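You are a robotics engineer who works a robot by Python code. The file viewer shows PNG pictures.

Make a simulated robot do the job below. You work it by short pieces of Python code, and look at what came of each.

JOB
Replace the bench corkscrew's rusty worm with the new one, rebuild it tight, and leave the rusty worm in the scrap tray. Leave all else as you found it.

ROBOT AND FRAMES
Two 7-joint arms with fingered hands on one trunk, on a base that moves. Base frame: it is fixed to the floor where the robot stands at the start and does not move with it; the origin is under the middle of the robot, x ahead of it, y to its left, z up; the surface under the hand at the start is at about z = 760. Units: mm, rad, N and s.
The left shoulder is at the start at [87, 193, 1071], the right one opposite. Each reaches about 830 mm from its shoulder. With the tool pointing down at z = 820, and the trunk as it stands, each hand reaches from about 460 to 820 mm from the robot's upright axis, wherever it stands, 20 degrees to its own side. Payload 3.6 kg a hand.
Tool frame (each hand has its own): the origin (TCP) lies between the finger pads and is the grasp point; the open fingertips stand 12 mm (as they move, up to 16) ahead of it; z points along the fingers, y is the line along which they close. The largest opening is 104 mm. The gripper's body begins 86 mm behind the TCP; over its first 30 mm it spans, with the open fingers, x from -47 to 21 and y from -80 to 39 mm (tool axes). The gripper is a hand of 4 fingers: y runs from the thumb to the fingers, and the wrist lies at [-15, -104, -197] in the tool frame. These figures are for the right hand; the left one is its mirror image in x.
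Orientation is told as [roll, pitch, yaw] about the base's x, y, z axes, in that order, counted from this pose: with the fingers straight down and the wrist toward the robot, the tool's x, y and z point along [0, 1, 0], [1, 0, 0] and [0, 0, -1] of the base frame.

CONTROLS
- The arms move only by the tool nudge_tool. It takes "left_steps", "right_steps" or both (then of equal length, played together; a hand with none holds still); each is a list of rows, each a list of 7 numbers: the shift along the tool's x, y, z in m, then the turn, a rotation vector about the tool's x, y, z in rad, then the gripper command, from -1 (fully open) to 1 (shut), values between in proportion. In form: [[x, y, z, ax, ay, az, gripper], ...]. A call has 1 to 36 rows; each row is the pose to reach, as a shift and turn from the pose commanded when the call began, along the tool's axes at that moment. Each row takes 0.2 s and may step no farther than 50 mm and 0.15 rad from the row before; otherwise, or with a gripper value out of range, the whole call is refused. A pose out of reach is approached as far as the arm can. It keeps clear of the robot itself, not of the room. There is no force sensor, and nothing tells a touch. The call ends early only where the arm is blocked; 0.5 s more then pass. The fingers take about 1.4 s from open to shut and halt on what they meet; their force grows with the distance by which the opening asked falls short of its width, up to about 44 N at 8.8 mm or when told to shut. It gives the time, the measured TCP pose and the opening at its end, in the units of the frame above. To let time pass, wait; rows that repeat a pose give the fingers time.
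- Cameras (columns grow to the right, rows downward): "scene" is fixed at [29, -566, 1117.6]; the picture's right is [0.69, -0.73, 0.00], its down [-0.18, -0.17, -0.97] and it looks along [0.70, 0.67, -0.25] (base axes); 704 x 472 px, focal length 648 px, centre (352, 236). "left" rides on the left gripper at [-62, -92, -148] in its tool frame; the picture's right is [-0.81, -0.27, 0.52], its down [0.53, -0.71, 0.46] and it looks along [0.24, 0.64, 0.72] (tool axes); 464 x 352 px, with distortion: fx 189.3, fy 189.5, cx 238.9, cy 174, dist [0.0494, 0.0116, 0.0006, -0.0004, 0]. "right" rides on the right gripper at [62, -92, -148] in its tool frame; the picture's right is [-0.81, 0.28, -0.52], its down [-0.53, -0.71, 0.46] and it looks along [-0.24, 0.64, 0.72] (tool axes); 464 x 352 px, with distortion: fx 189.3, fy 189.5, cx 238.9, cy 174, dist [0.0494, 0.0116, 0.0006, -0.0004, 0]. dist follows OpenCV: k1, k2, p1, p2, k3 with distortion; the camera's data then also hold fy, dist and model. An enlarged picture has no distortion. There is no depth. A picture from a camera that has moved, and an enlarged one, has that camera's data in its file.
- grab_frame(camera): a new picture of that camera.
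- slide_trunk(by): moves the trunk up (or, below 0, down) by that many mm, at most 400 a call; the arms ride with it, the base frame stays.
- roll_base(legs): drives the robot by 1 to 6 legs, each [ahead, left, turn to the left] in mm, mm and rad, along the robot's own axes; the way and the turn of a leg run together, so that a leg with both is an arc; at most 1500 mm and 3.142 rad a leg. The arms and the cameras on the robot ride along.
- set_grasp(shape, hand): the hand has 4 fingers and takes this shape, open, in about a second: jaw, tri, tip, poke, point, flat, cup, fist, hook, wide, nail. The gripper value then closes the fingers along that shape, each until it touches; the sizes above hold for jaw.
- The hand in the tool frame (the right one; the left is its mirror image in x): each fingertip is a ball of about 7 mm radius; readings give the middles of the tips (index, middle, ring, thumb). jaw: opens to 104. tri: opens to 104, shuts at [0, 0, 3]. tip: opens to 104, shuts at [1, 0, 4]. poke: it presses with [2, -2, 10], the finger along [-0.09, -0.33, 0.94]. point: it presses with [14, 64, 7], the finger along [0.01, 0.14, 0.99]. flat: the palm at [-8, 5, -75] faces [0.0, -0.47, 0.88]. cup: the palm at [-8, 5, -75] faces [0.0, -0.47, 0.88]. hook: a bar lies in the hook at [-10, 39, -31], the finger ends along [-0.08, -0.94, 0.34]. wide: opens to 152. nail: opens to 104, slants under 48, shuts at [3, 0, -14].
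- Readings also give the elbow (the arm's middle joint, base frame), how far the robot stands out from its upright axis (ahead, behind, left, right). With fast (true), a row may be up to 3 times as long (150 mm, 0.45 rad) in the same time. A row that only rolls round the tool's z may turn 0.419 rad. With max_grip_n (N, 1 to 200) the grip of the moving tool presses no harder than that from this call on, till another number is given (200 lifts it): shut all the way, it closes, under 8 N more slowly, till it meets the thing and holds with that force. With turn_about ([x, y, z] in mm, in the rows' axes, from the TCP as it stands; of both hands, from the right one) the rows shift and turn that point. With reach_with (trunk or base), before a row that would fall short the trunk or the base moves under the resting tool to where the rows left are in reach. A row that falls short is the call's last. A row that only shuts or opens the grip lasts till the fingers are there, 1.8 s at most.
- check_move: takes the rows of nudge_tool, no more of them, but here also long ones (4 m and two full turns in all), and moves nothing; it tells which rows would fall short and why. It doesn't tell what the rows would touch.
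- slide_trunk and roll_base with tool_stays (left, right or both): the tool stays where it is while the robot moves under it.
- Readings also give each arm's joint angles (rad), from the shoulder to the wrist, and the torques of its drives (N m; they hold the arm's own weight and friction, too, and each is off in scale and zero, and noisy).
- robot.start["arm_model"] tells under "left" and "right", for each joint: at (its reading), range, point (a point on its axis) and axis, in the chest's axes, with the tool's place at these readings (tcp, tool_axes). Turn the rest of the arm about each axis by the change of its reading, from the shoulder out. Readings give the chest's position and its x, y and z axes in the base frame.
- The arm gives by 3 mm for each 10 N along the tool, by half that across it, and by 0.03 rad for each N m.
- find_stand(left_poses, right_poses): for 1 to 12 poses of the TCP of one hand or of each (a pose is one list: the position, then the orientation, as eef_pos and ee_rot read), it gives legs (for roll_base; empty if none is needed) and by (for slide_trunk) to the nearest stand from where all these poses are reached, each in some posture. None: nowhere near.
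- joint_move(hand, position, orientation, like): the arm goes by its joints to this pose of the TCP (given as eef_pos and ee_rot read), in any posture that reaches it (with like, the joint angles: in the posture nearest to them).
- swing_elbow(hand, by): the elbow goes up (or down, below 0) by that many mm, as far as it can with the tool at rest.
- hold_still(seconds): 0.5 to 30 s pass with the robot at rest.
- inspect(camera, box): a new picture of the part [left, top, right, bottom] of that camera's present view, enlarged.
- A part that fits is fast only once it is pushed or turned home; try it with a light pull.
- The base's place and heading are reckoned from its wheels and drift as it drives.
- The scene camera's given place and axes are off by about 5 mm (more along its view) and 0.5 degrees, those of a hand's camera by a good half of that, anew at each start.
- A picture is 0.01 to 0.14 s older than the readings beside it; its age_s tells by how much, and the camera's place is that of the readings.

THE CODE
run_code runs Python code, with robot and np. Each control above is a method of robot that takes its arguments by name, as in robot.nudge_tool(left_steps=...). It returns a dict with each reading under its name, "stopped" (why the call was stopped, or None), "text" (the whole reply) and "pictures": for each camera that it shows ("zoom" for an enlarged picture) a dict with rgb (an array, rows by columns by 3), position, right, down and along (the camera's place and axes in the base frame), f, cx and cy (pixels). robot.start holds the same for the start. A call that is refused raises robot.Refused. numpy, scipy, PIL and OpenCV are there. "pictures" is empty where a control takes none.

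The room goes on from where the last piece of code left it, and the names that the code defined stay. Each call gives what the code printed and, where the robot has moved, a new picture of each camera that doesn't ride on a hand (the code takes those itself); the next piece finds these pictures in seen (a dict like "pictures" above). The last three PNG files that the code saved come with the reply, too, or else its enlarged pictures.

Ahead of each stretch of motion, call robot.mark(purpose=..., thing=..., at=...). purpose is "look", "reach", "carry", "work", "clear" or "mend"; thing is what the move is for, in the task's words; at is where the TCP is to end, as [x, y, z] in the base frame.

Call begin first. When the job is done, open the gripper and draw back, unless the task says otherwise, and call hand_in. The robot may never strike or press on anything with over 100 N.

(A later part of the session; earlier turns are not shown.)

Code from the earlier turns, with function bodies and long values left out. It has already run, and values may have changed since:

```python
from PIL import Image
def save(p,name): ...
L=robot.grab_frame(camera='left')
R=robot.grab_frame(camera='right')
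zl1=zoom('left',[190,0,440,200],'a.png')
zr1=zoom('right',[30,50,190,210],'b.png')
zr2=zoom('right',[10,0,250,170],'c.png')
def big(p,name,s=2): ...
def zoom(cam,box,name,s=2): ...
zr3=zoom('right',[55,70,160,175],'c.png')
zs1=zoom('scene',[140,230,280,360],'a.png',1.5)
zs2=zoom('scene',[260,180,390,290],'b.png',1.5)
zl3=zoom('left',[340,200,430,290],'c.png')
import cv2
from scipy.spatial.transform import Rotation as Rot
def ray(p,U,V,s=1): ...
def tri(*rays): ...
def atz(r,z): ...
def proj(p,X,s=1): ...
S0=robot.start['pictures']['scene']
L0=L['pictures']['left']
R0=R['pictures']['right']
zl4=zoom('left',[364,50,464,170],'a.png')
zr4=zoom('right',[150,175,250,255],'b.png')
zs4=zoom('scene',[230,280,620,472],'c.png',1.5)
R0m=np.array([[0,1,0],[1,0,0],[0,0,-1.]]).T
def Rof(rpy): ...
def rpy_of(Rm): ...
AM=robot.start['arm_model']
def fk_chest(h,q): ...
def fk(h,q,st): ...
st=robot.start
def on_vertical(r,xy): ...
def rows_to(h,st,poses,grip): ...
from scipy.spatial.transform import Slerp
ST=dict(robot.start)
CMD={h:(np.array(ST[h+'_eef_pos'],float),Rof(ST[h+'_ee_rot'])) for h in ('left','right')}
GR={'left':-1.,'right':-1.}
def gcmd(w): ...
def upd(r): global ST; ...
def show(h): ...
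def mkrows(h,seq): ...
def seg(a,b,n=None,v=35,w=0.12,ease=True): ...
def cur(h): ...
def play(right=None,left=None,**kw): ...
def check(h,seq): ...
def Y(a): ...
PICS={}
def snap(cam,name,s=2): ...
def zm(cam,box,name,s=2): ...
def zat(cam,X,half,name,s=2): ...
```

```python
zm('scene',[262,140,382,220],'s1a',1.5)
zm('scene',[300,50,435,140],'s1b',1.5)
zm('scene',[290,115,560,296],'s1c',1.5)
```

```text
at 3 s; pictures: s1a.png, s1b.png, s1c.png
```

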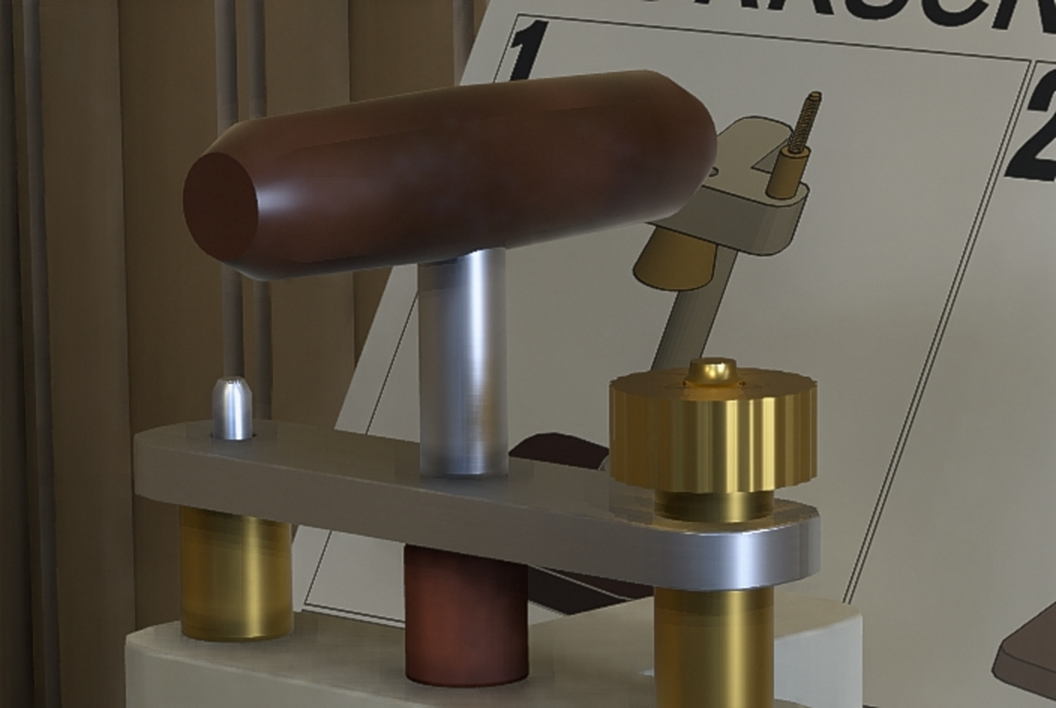

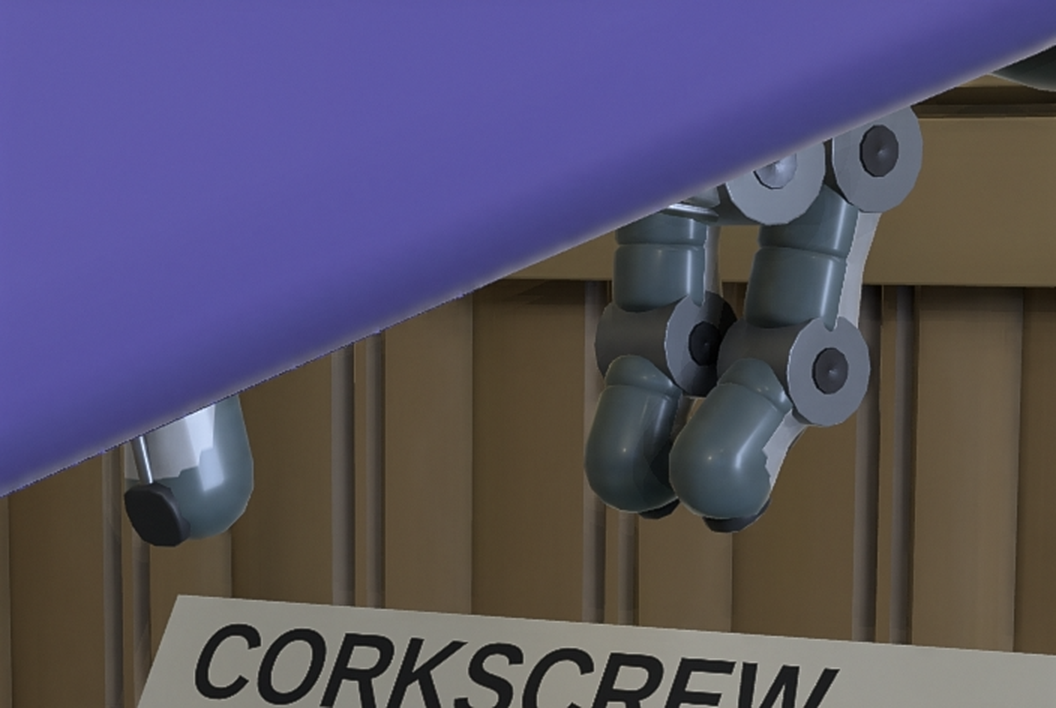

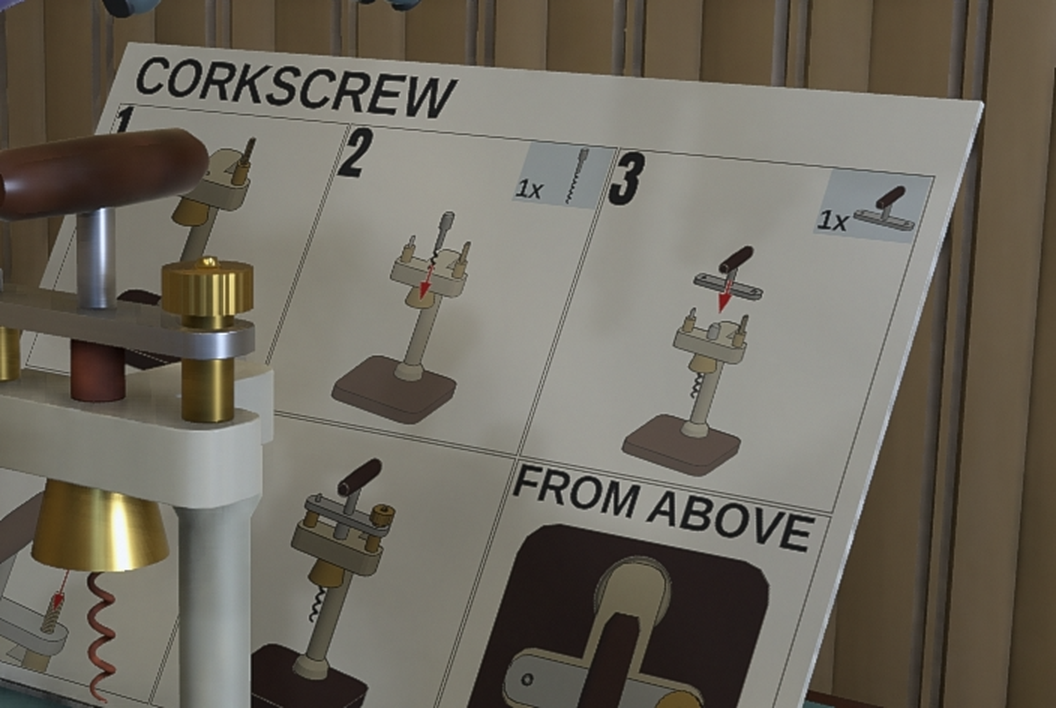

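```python
from scipy.optimize import least_squares
CAL={c:np.zeros(6) for c in ('scene','left','right')}
def corr(p,cal=None):
    cal=CAL[p['cam']] if cal is None else cal
    A=np.array([p['right'],p['down'],p['along']],float).T
    U,_,Vt=np.linalg.svd(A); A=U@Vt
    q=dict(p); q['position']=np.asarray(p['position'])+A@cal[:3]
    A2=A@Rot.from_rotvec(cal[3:]).as_matrix()
    q['right'],q['down'],q['along']=A2.T
    return q
def P(name,X): p=PICS[name]; return proj(corr(p),X,p['s'])
def RAY(name,u,v): p=PICS[name]; return ray(corr(p),u,v,p['s'])
def tipw(st,h,i): return np.array(st[h+'_eef_pos'])+Rof(st[h+'_ee_rot'])@np.array(st[h+'_fingertips'][i])
OBS={
'stud':[('s1a',713,361),('r1z',766,393),('zr3',657,362)],
'nut':[('s1a',713,384),('r1z',762,400),('zr3',656,372)],
'pintop':[('s1a',230,378),('r1z',121,245),('zr3',261,177),('zl4',868,304)],
'pinbase':[('s1a',233,435),('r1z',125,270),('zr3',264,201),('zl4',848,342)],
'hnear':[('s1a',220,208),('r1z',354,536),('zr3',322,295)],
'cTL':[('s1c',127,42),('zl1',17,167)],
'cTR':[('s1c',980,101),('r1',490,150),('zr2',440,135)],
'cBR':[('zs4',678,362),('r1',392,356),('zr2',333,316)],
'cBL':[('zs4',99,190),('zr2',32,147),('zl1',158,341)],
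'newtop':[('zs1',462,87),('zl3',438,296)],
'cardpin':[('zs4',528,211),('r1z',736,69),('zl4',349,274)],
'cardnut':[('zs4',631,237),('zl4',516,156),('r1z',925,140)],
}
KNOWN=[('s1b',633,465,tipw(ST,'right',0),1.0),('s1b',720,469,tipw(ST,'right',1),1.0),('s1b',203,488,tipw(ST,'right',3),1.0)]
PT={}
def BA(verbose=True):
    names=list(OBS); cams=['scene','left','right']
    x0=np.concatenate([CAL[c] for c in cams]+[tri(*[RAY(*o) for o in OBS[n]])[0] for n in names])
    def res(x,det=None):
        cal={c:x[6*i:6*i+6] for i,c in enumerate(cams)}; cc={}; out=[]
        def g(n):
            if n not in cc: cc[n]=corr(PICS[n],cal[PICS[n]['cam']])
            return cc[n]
        def one(n,u,v,X,sig):
            p=g(n); d=np.linalg.norm(X-p['position']); mmpp=d/(p['f']*p['s'])
            e=(proj(p,X,p['s'])-[u,v])*mmpp
            s=np.sqrt(sig**2+(1.5*mmpp)**2+(0 if p['cam']=='scene' else (0.001*d)**2))
            return e,s
        for j,nm in enumerate(names):
            X=x[18+3*j:21+3*j]
            for n,u,v in OBS[nm]:
                e,s=one(n,u,v,X,0.25); out+=list(e/s)
                if det is not None: det.append((nm,n,np.round(e,1).tolist()))
        for n,u,v,X,sg in KNOWN:
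            e,s=one(n,u,v,X,sg); out+=list(e/s)
            if det is not None: det.append(('known',n,np.round(e,1).tolist()))
        for c in cams:
            k=1 if c=='scene' else 0.55
            out+=list(cal[c][:3]/(k*np.array([4,4,7])))+list(cal[c][3:]/(k*0.007))
        return np.array(out)
    r=least_squares(res,x0,loss='soft_l1',f_scale=2,x_scale='jac')
    cov=np.linalg.inv(r.jac.T@r.jac); sd=np.sqrt(np.diag(cov))
    for i,c in enumerate(cams): CAL[c]=r.x[6*i:6*i+6]
    for j,n in enumerate(names): PT[n]=r.x[18+3*j:21+3*j]
    if verbose:
        for c in cams: print(c,CAL[c][:3],np.degrees(CAL[c][3:]).round(2).tolist())
        det=[];res(r.x,det)
        for j,n in enumerate(names): print(n,PT[n],'sd',sd[18+3*j:21+3*j],[(d[1],d[2]) for d in det if d[0]==n])
        print([d for d in det if d[0]=='known'])
BA()
```

```text
scene [-5.6 -4.5  0.4] [0.34, -0.29, 0.02]
left [ 3.2 -0.5  0.3] [-0.08, 0.29, 0.05]
right [-1.6  2.4  0.7] [-0.01, 0.06, 0.19]
stud [552.7 -42.1 998.9] sd [1.3 1.1 0.9] [('s1a', [-0.1, -0.0]), ('r1z', [-0.1, -0.1]), ('zr3', [0.2, 0.2])]
nut [552.6 -42.2 995.8] sd [1.3 1.1 0.9] [('s1a', [-0.0, 0.0]), ('r1z', [-0.0, 0.1]), ('zr3', [0.1, -0.2])]
pintop [546.7  47.6 987. ] sd [1.3 1.2 1. ] [('s1a', [0.0, -0.0]), ('r1z', [0.1, 0.3]), ('zr3', [0.0, -0.6]), ('zl4', [-0.0, 0.2])]
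pinbase [547.1  47.8 978.6] sd [1.4 1.2 1.1] [('s1a', [-0.0, 0.1]), ('r1z', [-0.1, 0.0]), ('zr3', [0.0, -0.1]), ('zl4', [0.0, -0.2])]
hnear [ 505.1    0.1 1020. ] sd [1.3 1.2 0.8] [('s1a', [0.0, -0.2]), ('r1z', [-0.3, -0.2]), ('zr3', [0.3, 0.9])]
cTL [ 851.5  304.2 1024.7] sd [4.4 3.3 2.4] [('s1c', [0.0, -0.1]), ('zl1', [0.1, 0.4])]
cTR [ 883.4 -111.9 1024.2] sd [3.7 1.5 1.7] [('s1c', [-0.1, 0.2]), ('r1', [3.5, -1.6]), ('zr2', [-0.6, 0.1])]
cBR [ 735.5 -121.9  762. ] sd [2.8 1.8 2.8] [('zs4', [-0.1, 0.1]), ('r1', [0.3, 0.2]), ('zr2', [0.5, -0.7])]
cBL [702.7 294.2 766.1] sd [3.  3.  3.4] [('zs4', [0.4, -0.2]), ('zr2', [-0.3, 0.0]), ('zl1', [0.1, 1.9])]
newtop [488.6 168.4 894.5] sd [1.6 1.5 1.6] [('zs1', [-0.1, 0.0]), ('zl3', [0.0, -0.1])]
cardpin [750.9 -14.9 812.7] sd [2.  1.2 2.3] [('zs4', [0.5, -0.1]), ('r1z', [-0.5, -0.1]), ('zl4', [0.3, -0.0])]
cardnut [754.7 -78.7 812.8] sd [2.  1.3 2.3] [('zs4', [0.4, -0.3]), ('zl4', [0.1, 0.2]), ('r1z', [-0.2, 0.0])]
[('known', 's1b', [-0.6, 0.4]), ('known', 's1b', [-0.6, 0.8]), ('known', 's1b', [1.3, -0.8])]
at 3 s; pictures: none, as the robot has not moved
```

```python
play(right=seg(cur('right'),((552.7,-42.5,1046),Y(-0.5),gcmd(38)))); show('right')
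zat('right',(550,0,990),50,'r2z'); zat('scene',(552,-42,1045),55,'s2a',1.5); snap('right','r2')
```

```text
t 4.0 stopped None right pos [551.9, -42.9, 1045.3] rot [-0.002, -0.003, -0.499] w 34.7 | cmd [ 552.7  -42.5 1046. ] [0.0, 0.0, -0.5]
   tips [[8.5, 25.0, 4.3], [-9.3, 24.6, 3.9], [-24.6, -6.7, -56.1], [0.1, -24.1, 2.7]] q [2.566, 0.363, -1.522, 1.672, -1.827, 1.855, -1.44] tau [15.48, 0.63, 5.75, -1.82, -0.79, -0.03, 0.12]
at 4 s; pictures: scene, r2z.png, s2a.png, r2.png
```

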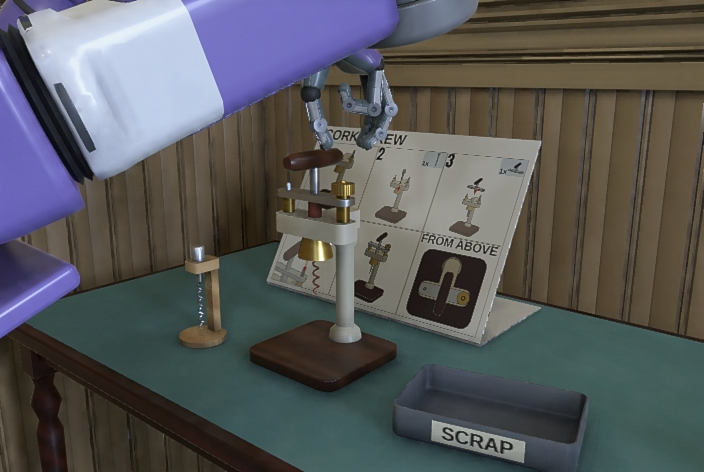

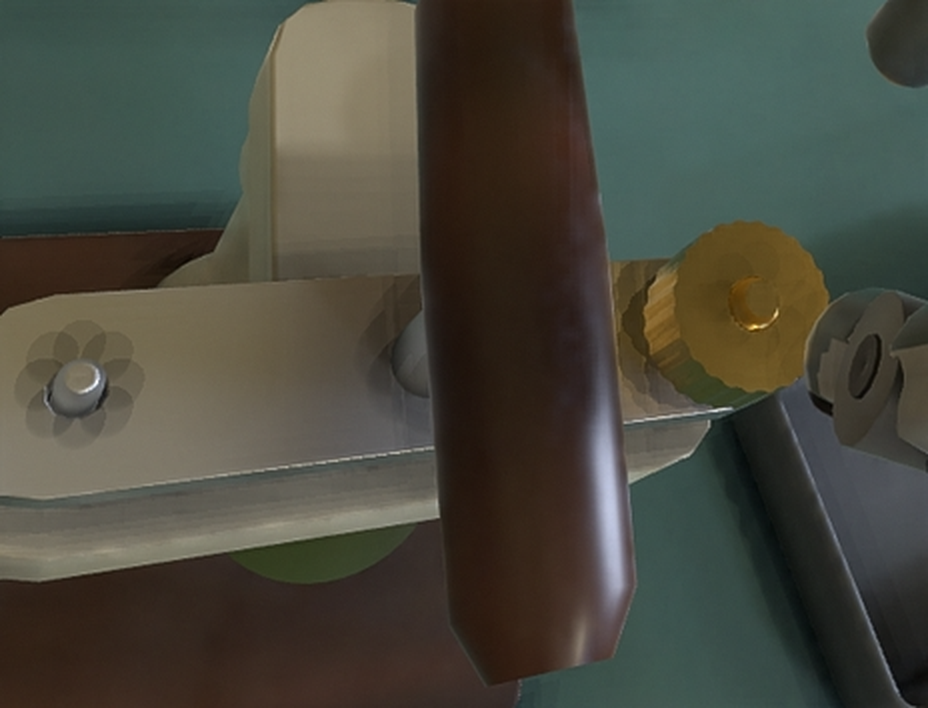

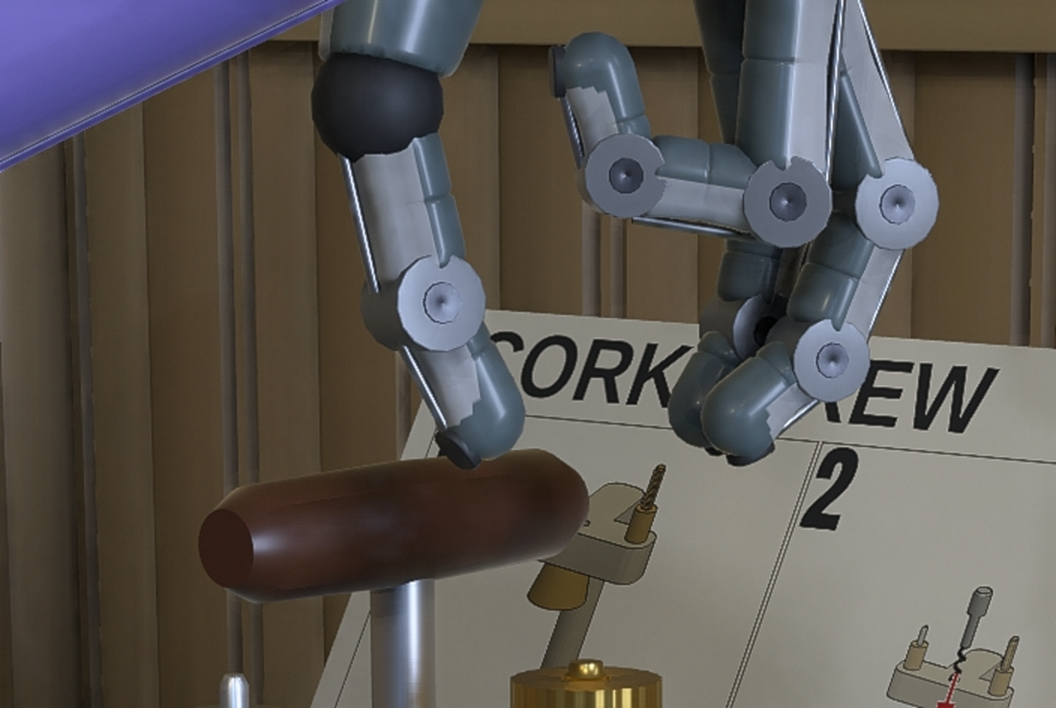

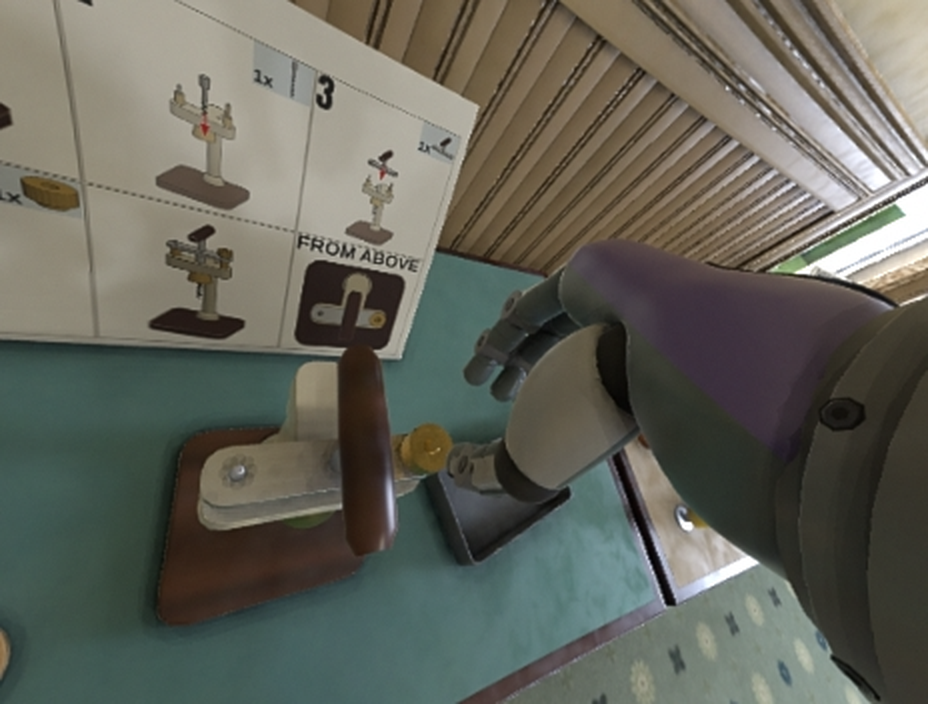

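```python
OBS['stud']+=[('r2z',757,301)]; OBS['nut']+=[('r2z',751,308)]; OBS['pintop']+=[('r2z',82,378)]; OBS['pinbase']+=[('r2z',77,391)]
OBS['cTR']=[('s1c',980,101),('zr2',440,135),('r2',476,104)]; OBS['cBR']+=[('r2',400,357)]
KNOWN+=[('s2a',483,415,tipw(ST,'right',3),1.0),('s2a',740,420,tipw(ST,'right',1),1.0),('s2a',707,409,tipw(ST,'right',0),1.0)]
BA()
z=zat('right',tipw(ST,'right',0)*0.5+tipw(ST,'right',3)*0.5,45,'r2f')
for i in (0,1,3): print(P('r2f',tipw(ST,'right',i)))
```

```text
scene [-5.5 -2.9 -4. ] [0.36, -0.34, -0.1]
left [ 4.1  1.1 -1.4] [-0.1, 0.32, 0.05]
right [-0.9  4.7 -0.4] [-0.0, 0.02, 0.08]
stud [550.4 -43.2 998.3] sd [0.9 0.8 0.6] [('s1a', [-0.1, 0.0]), ('r1z', [0.0, -0.1]), ('zr3', [0.1, 0.2]), ('r2z', [0.1, -0.1])]
nut [550.2 -43.5 995.4] sd [0.9 0.8 0.6] [('s1a', [-0.1, 0.0]), ('r1z', [0.1, 0.2]), ('zr3', [-0.0, -0.1]), ('r2z', [-0.0, -0.2])]
pintop [544.4  46.7 986.3] sd [1.  0.8 0.7] [('s1a', [0.1, -0.0]), ('r1z', [0.4, 0.1]), ('zr3', [-0.1, -0.8]), ('zl4', [-0.1, 0.2]), ('r2z', [-0.0, 0.3])]
pinbase [544.8  46.9 977.9] sd [1.  0.8 0.8] [('s1a', [0.0, 0.1]), ('r1z', [0.2, -0.1]), ('zr3', [-0.1, -0.2]), ('zl4', [0.1, -0.2]), ('r2z', [-0.2, 0.1])]
hnear [ 502.7   -1.  1019.4] sd [1.  0.9 0.6] [('s1a', [0.1, -0.2]), ('r1z', [-0.2, -0.2]), ('zr3', [0.1, 0.9])]
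cTL [ 849.   303.8 1024.4] sd [4.  3.1 2. ] [('s1c', [0.0, -0.1]), ('zl1', [0.2, 0.5])]
cTR [ 882.2 -113.  1024.7] sd [2.6 1.1 1.4] [('s1c', [0.1, -0.1]), ('zr2', [0.6, -0.9]), ('r2', [-1.2, 1.3])]
cBR [ 733.1 -124.1  761.9] sd [2.1 1.4 2.3] [('zs4', [0.0, -0.1]), ('r1', [1.7, 0.5]), ('zr2', [1.5, -0.3]), ('r2', [-2.8, 1.2])]
cBL [700.6 293.9 764.8] sd [2.7 2.8 2.9] [('zs4', [0.3, -0.1]), ('zr2', [0.2, -0.5]), ('zl1', [0.3, 2.0])]
newtop [486.1 167.8 893.3] sd [1.3 1.3 1.3] [('zs1', [-0.1, 0.0]), ('zl3', [0.0, -0.1])]
cardpin [748.9 -15.9 811.8] sd [1.6 0.9 1.9] [('zs4', [0.1, 0.1]), ('r1z', [-0.2, -0.2]), ('zl4', [0.2, -0.1])]
cardnut [752.8 -79.8 811.9] sd [1.6 0.9 1.9] [('zs4', [-0.0, 0.0]), ('zl4', [0.0, 0.1]), ('r1z', [0.1, -0.1])]
[('known', 's1b', [-0.0, 0.0]), ('known', 's1b', [-0.1, 0.5]), ('known', 's1b', [2.2, -1.3]), ('known', 's2a', [-4.5, 0.5]), ('known', 's2a', [-0.4, 0.1]), ('known', 's2a', [0.2, 0.7])]
[498.5 155.8]
[605.7 224.1]
[442.4 514.8]
at 4 s; pictures: r2f.png
```

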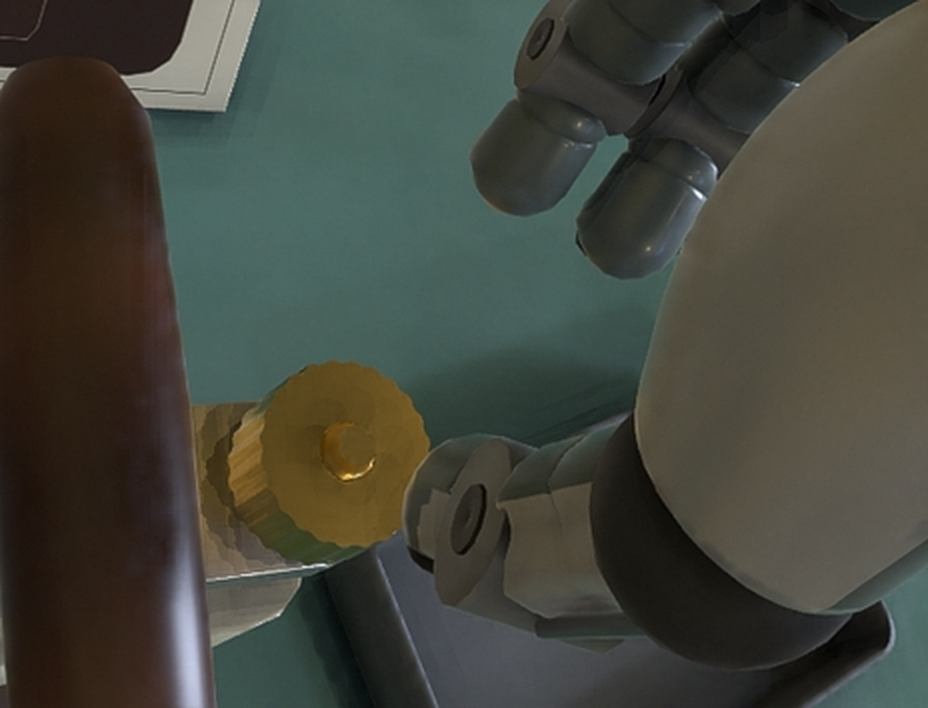

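```python
upd(robot.hold_still(seconds=0.5)); show('right')
from PIL import ImageDraw
def overlay(name,balls=[],pts=[],circles=[],lines=[],out=None):
    p=PICS[name]; s=p['s']; im=Image.fromarray(np.asarray(p['rgb']).astype(np.uint8)); im=im.resize((int(im.width*s),int(im.height*s)),Image.LANCZOS); d=ImageDraw.Draw(im); q=corr(p)
    for X,r in balls:
        v=X-q['position']; v/=np.linalg.norm(v); a=np.cross(v,[0,0,1.]); a/=np.linalg.norm(a); b=np.cross(v,a)
        d.line([tuple(proj(q,X+r*(a*np.cos(t)+b*np.sin(t)),s)) for t in np.linspace(0,2*np.pi,40)],fill=(255,255,0))
    for X in pts:
        u,v=proj(q,X,s); d.line([u-6,v,u+6,v],fill=(255,0,0)); d.line([u,v-6,u,v+6],fill=(255,0,0))
    for X,r in circles:
        d.line([tuple(proj(q,np.array(X)+r*np.array([np.cos(t),np.sin(t),0]),s)) for t in np.linspace(0,2*np.pi,50)],fill=(0,255,255))
    for A,B in lines:
        d.line([tuple(proj(q,np.array(A)*(1-t)+np.array(B)*t,s)) for t in np.linspace(0,1,10)],fill=(255,0,255))
    im.save((out or name+'_o')+'.png')
def tips(h,st=None): return [(tipw(st or ST,h,i),7) for i in range(4)]
zat('scene',(552,-42,1045),36,'s2b',1.5); zat('right',tipw(ST,'right',0)*0.5+tipw(ST,'right',3)*0.5,45,'r2g')
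overlay('s2b',tips('right')); overlay('r2g',tips('right')); overlay('s1b',tips('right',PICS['s1b']['st']))
```

```text
t 4.5 stopped None right pos [552.0, -42.8, 1045.3] rot [-0.002, -0.004, -0.5] w 35.7 | cmd [ 552.7  -42.5 1046. ] [0.0, 0.0, -0.5]
   tips [[8.8, 26.0, 3.6], [-9.1, 25.8, 3.3], [-25.1, -7.2, -55.8], [0.4, -27.3, 3.1]] q [2.566, 0.367, -1.52, 1.676, -1.829, 1.854, -1.436] tau [14.99, 0.29, 5.42, -1.67, -0.77, -0.01, 0.1]
at 5 s; pictures: scene, s2b_o.png, r2g_o.png, s1b_o.png
```

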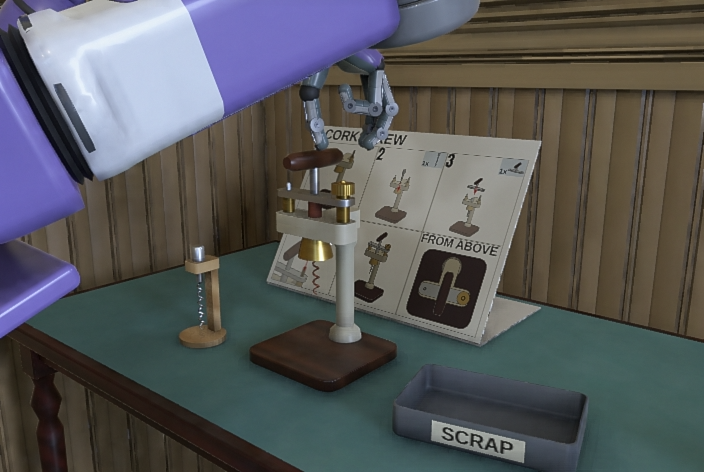

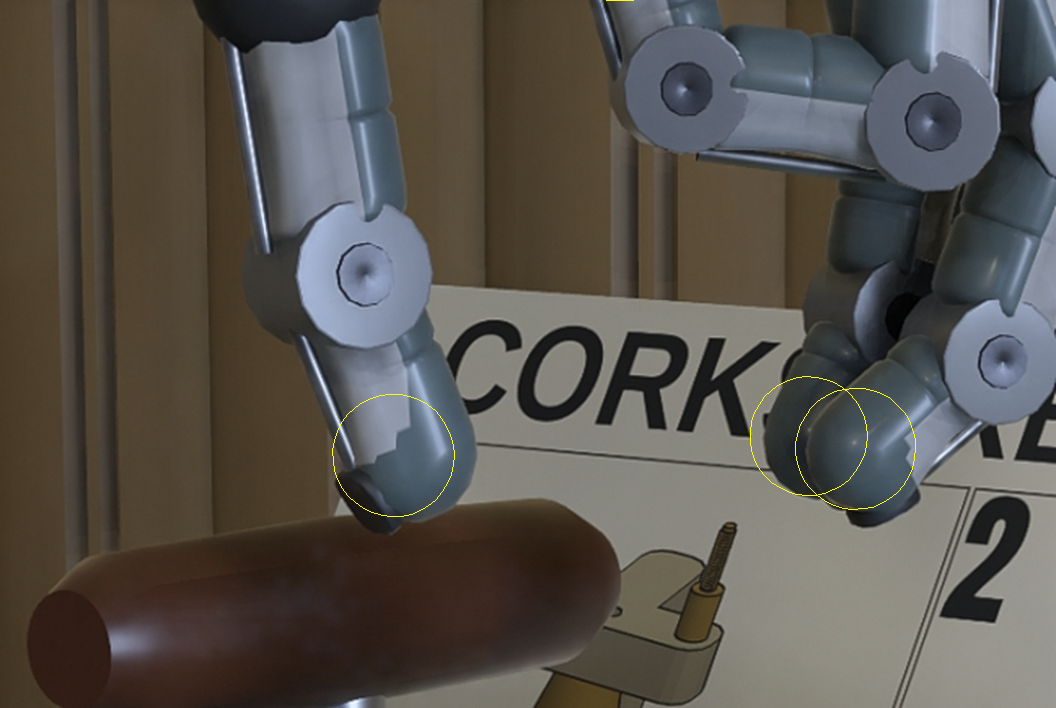

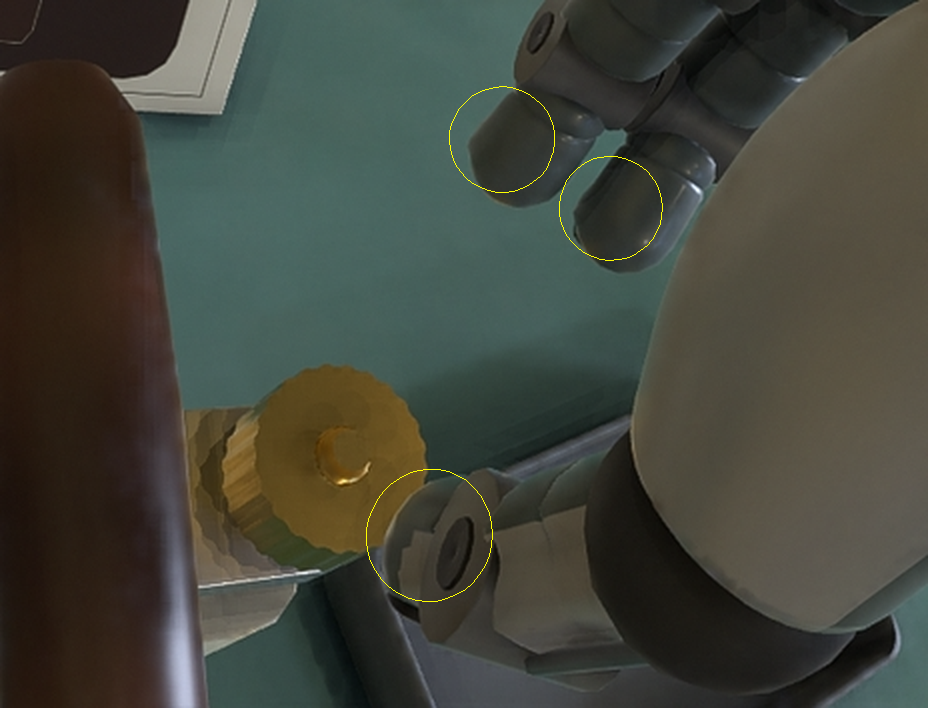

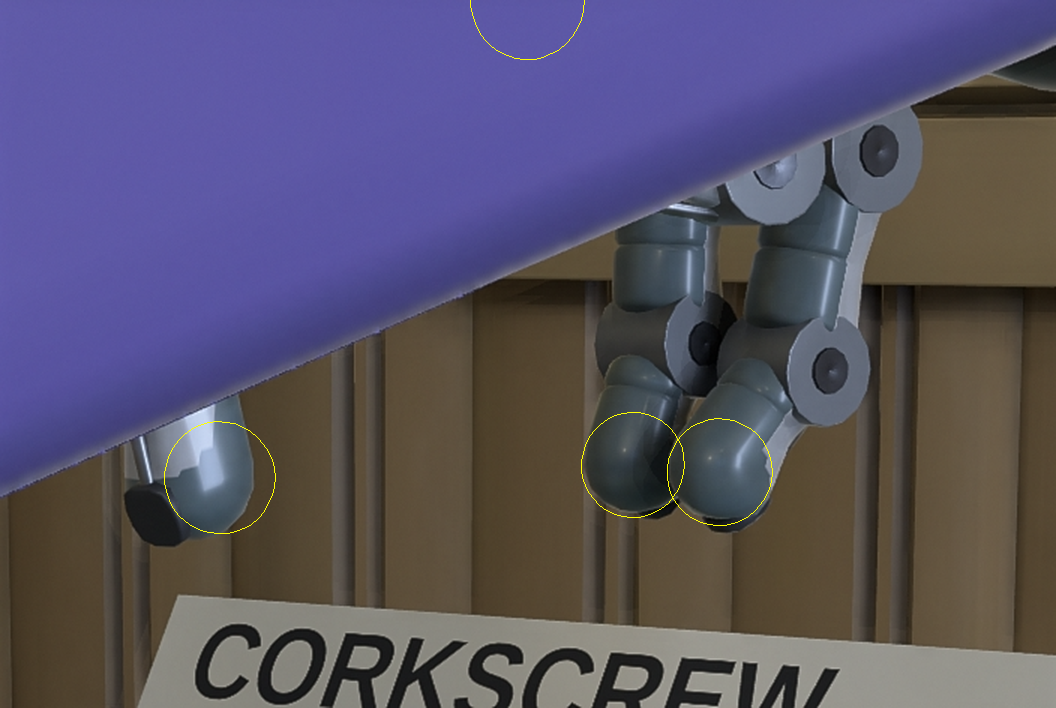

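```python
KNOWN=[('s2b',413,459,tipw(ST,'right',3),0.6),('s2b',863,454,tipw(ST,'right',1),0.5),('s2b',819,442,tipw(ST,'right',0),0.5),
('r2g',519,157,tipw(ST,'right',0),0.5),('r2g',625,222,tipw(ST,'right',1),0.5),('r2g',444,543,tipw(ST,'right',3),1.0)]
OBS['nut']+=[('r2g',341,459)]; OBS['stud']+=[('r2g',348,454)]
BA()
N=PT['nut']
overlay('s2b',tips('right')); overlay('r2g',tips('right'),circles=[(N,13.5),(N-[0,0,12],13.5)])
```

```text
scene [-10.   -3.   -2.9] [0.42, -0.08, -0.15]
left [1.8 1.5 0.1] [0.02, 0.3, 0.08]
right [-3.4  2.9 -1.7] [-0.0, 0.22, 0.17]
stud [551.4 -40.7 998.6] sd [0.5 0.4 0.4] [('s1a', [-0.2, 0.0]), ('r1z', [-0.1, -0.1]), ('zr3', [0.0, 0.2]), ('r2z', [-0.2, 0.5]), ('r2g', [0.4, -0.9])]
nut [551.2 -40.9 995.7] sd [0.4 0.4 0.4] [('s1a', [-0.1, 0.0]), ('r1z', [0.1, 0.2]), ('zr3', [-0.1, -0.1]), ('r2z', [-0.3, 0.3]), ('r2g', [0.3, -0.6])]
pintop [545.8  49.1 986.6] sd [0.5 0.6 0.6] [('s1a', [0.2, -0.1]), ('r1z', [0.6, 0.0]), ('zr3', [0.1, -0.9]), ('zl4', [-0.1, 0.3]), ('r2z', [-0.2, 0.7])]
pinbase [546.2  49.4 978.2] sd [0.5 0.6 0.6] [('s1a', [0.1, 0.1]), ('r1z', [0.4, -0.2]), ('zr3', [0.2, -0.3]), ('zl4', [0.1, -0.2]), ('r2z', [-0.4, 0.5])]
hnear [ 503.7    1.7 1019.6] sd [0.6 0.6 0.5] [('s1a', [0.1, -0.2]), ('r1z', [-0.2, -0.2]), ('zr3', [0.1, 0.9])]
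cTL [ 852.   305.8 1025. ] sd [3.9 3.  1.9] [('s1c', [-0.0, 0.0]), ('zl1', [-0.0, -0.1])]
cTR [ 884.  -111.7 1025.7] sd [2.6 1.1 1.2] [('s1c', [0.1, -0.2]), ('zr2', [0.7, -0.8]), ('r2', [-1.2, 1.3])]
cBR [ 734.7 -122.6  762.2] sd [2.  1.3 2.1] [('zs4', [0.1, -0.1]), ('r1', [1.6, 0.5]), ('zr2', [1.5, -0.2]), ('r2', [-3.2, 1.4])]
cBL [703.3 295.9 765. ] sd [2.5 2.6 2.8] [('zs4', [0.1, -0.1]), ('zr2', [0.7, -0.6]), ('zl1', [0.3, 1.6])]
newtop [487.8 170.2 893.4] sd [0.9 1.  1.2] [('zs1', [-0.0, 0.0]), ('zl3', [0.0, -0.0])]
cardpin [750.9 -14.1 812. ] sd [1.4 0.8 1.8] [('zs4', [0.1, 0.3]), ('r1z', [-0.3, -0.3]), ('zl4', [0.3, -0.2])]
cardnut [754.7 -78.1 812.1] sd [1.4 0.8 1.7] [('zs4', [-0.0, 0.1]), ('zl4', [0.1, -0.0]), ('r1z', [-0.1, -0.2])]
[('known', 's2b', [-1.1, 0.2]), ('known', 's2b', [0.4, 0.1]), ('known', 's2b', [-0.1, -0.0]), ('known', 'r2g', [-0.4, -0.6]), ('known', 'r2g', [-0.2, -0.2]), ('known', 'r2g', [0.5, 0.5])]
at 5 s; pictures: s2b_o.png, r2g_o.png
```

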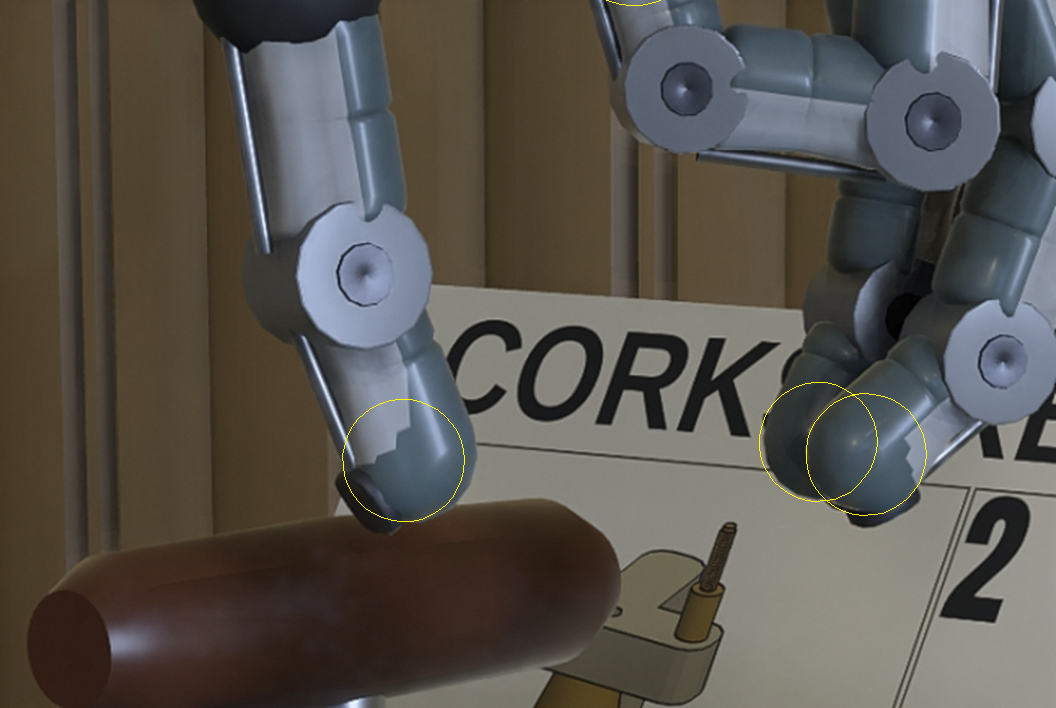

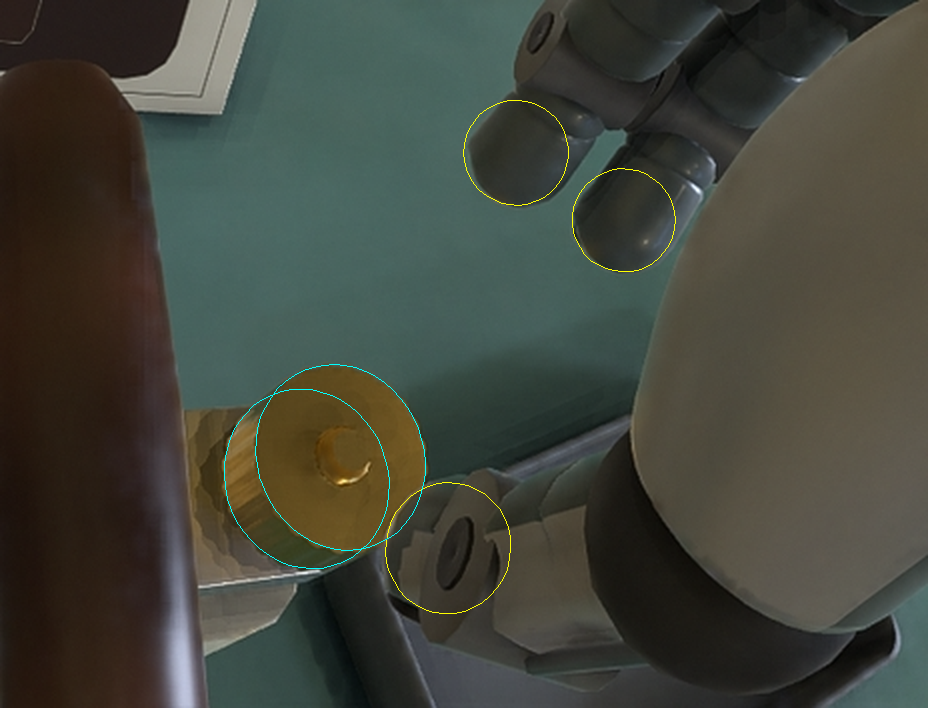

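```python
NX,NY=551.6,-40.7
play(right=seg(cur('right'),((NX,NY,995),Y(-0.5),gcmd(38)),n=5)); show('right')
zat('scene',(551,-30,995),36,'s3a',1.5)
play(right=[(CMD['right'][0],CMD['right'][1],1.0)],max_grip_n=30); show('right')
zat('scene',(551,-30,995),36,'s3b',1.5); zat('right',(551,-41,992),45,'r3')
```

```text
t 6.0 stopped None right pos [551.9, -42.5, 994.7] rot [-0.002, -0.005, -0.5] w 35.7 | cmd [551.6 -40.7 995. ] [0.0, 0.0, -0.5]
   tips [[8.8, 26.0, 3.6], [-9.1, 25.8, 3.3], [-25.1, -7.2, -55.8], [0.4, -27.3, 3.1]] q [2.548, 0.38, -1.637, 1.756, -1.843, 1.754, -1.339] tau [14.7, 0.01, 5.59, -1.76, -0.79, -0.03, -0.03]
t 7.1 stopped None right pos [552.4, -42.8, 994.3] rot [-0.002, -0.004, -0.502] w 18.6 | cmd [551.6 -40.7 995. ] [0.0, 0.0, -0.5]
   tips [[9.2, 15.3, 4.7], [-8.8, 14.6, 3.9], [-24.9, -6.4, -55.2], [0.4, -18.5, 3.2]] q [2.546, 0.38, -1.639, 1.756, -1.843, 1.754, -1.339] tau [15.1, -0.15, 5.92, -1.36, -0.59, 0.02, 0.16]
at 7 s; pictures: scene, s3a.png, s3b.png, r3.png
```

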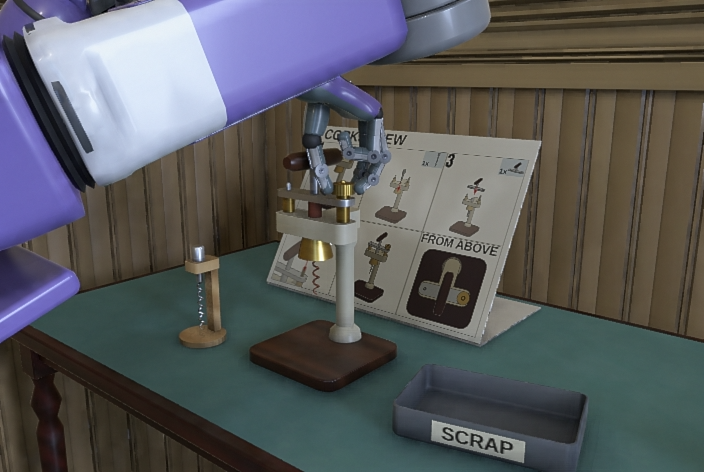

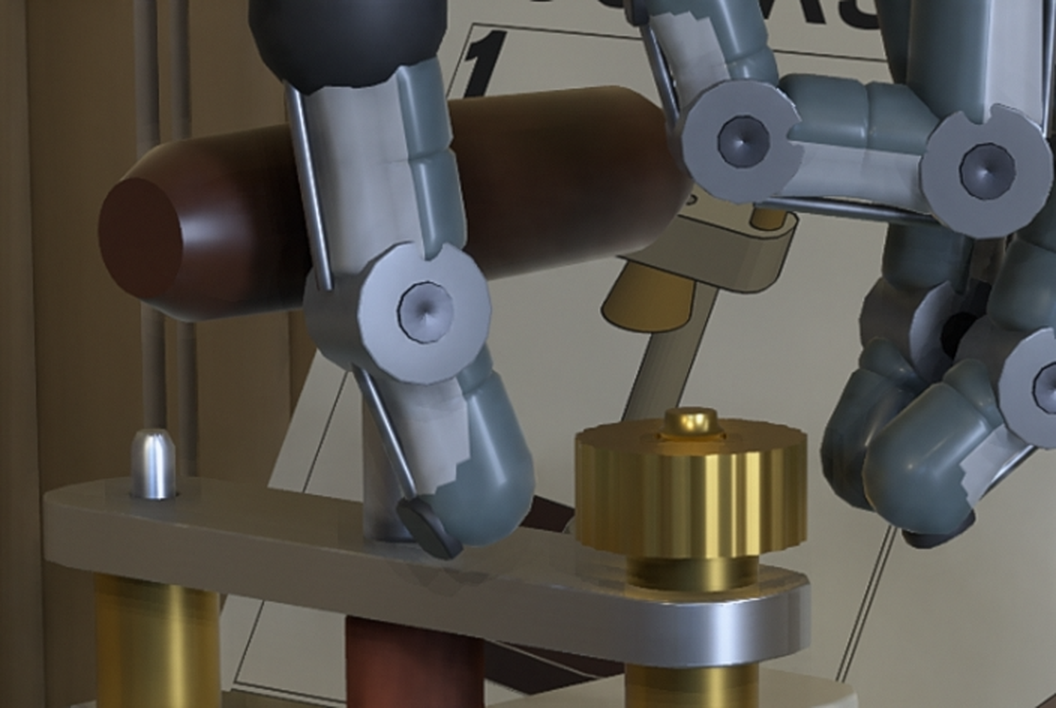

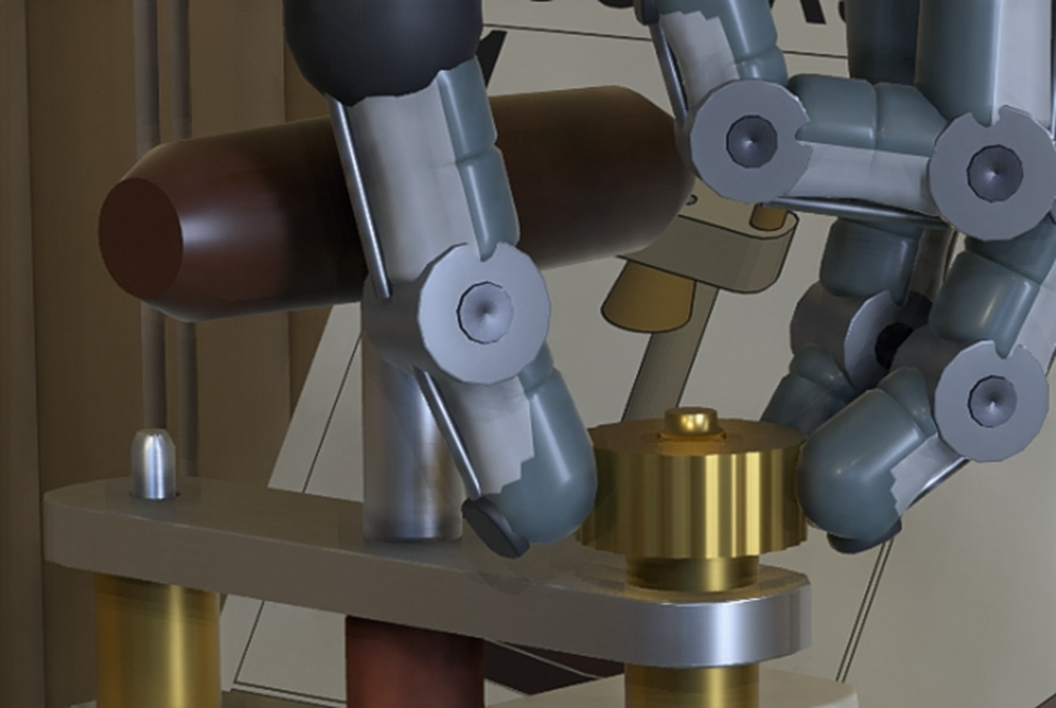

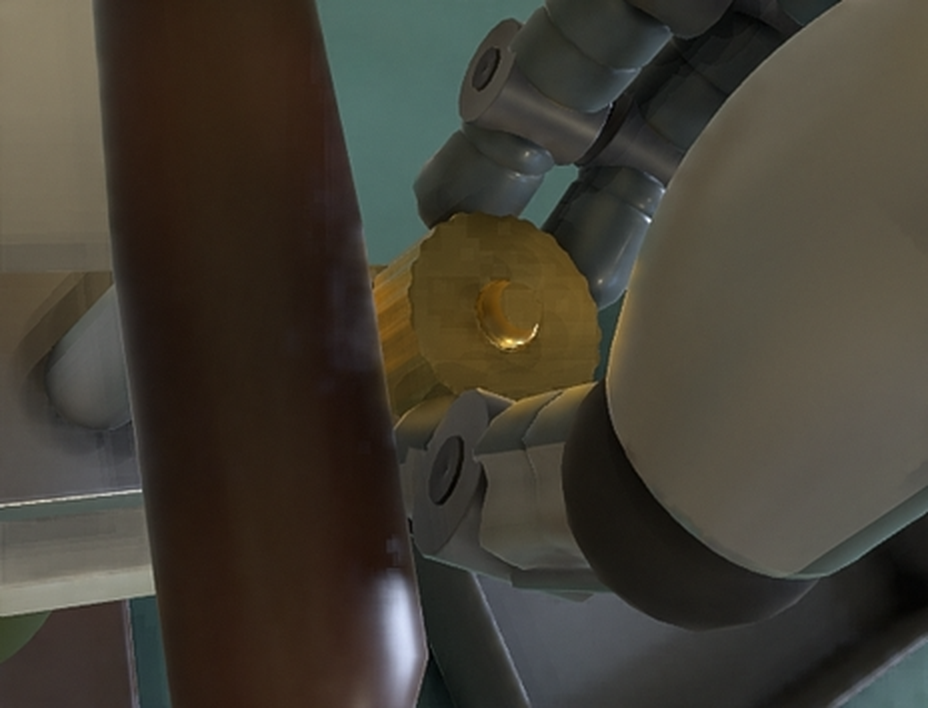

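```python
def circ(h='right',st=None):
    st=st or ST
    T=np.array(st[h+'_fingertips'])[[0,1,3]]; A=2*(T[1:,:2]-T[0,:2]); b=(T[1:,:2]**2).sum(1)-(T[0,:2]**2).sum()
    c=np.linalg.solve(A,b); r=np.linalg.norm(T[0,:2]-c); c3=np.array([c[0],c[1],T[:,2].mean()])
    return c3, round(float(r),1), np.array(st[h+'_eef_pos'])+Rof(st[h+'_ee_rot'])@c3
print(circ())
SB=[262,150,382,230]
zm('scene',[230,140,410,400],'ref0',1.5)
robot.mark(purpose='work',thing='brass nut of the corkscrew',at=[552,-41,995])
play(right=seg(cur('right'),((NX,NY,995.2),Y(0.33),1.0),n=5)); show('right'); print(circ())
zat('scene',(551,-30,995),36,'s4',1.5); zat('right',(551,-41,992),60,'r4')
```

```text
(array([ 0.8, -0.6,  3.9]), 17.9, array([552.3, -41.8, 990.4]))
t 8.6 stopped None right pos [551.6, -41.9, 994.6] rot [-0.004, -0.007, 0.327] w 13.2 | cmd [551.6 -40.7 995.2] [0.0, 0.0, 0.33]
   tips [[9.2, 13.3, 3.4], [-9.9, 14.7, 1.9], [-25.1, -3.5, -66.2], [-5.0, -16.8, 1.8]] q [2.457, 0.628, -1.548, 1.876, -1.82, 1.302, -2.161] tau [15.27, -0.33, 6.92, -1.45, -0.74, -0.19, 0.11]
(array([-1.4, -0.1,  2.4]), 17.1, array([552. , -43.2, 992.2]))
at 9 s; pictures: scene, ref0.png, s4.png, r4.png
```

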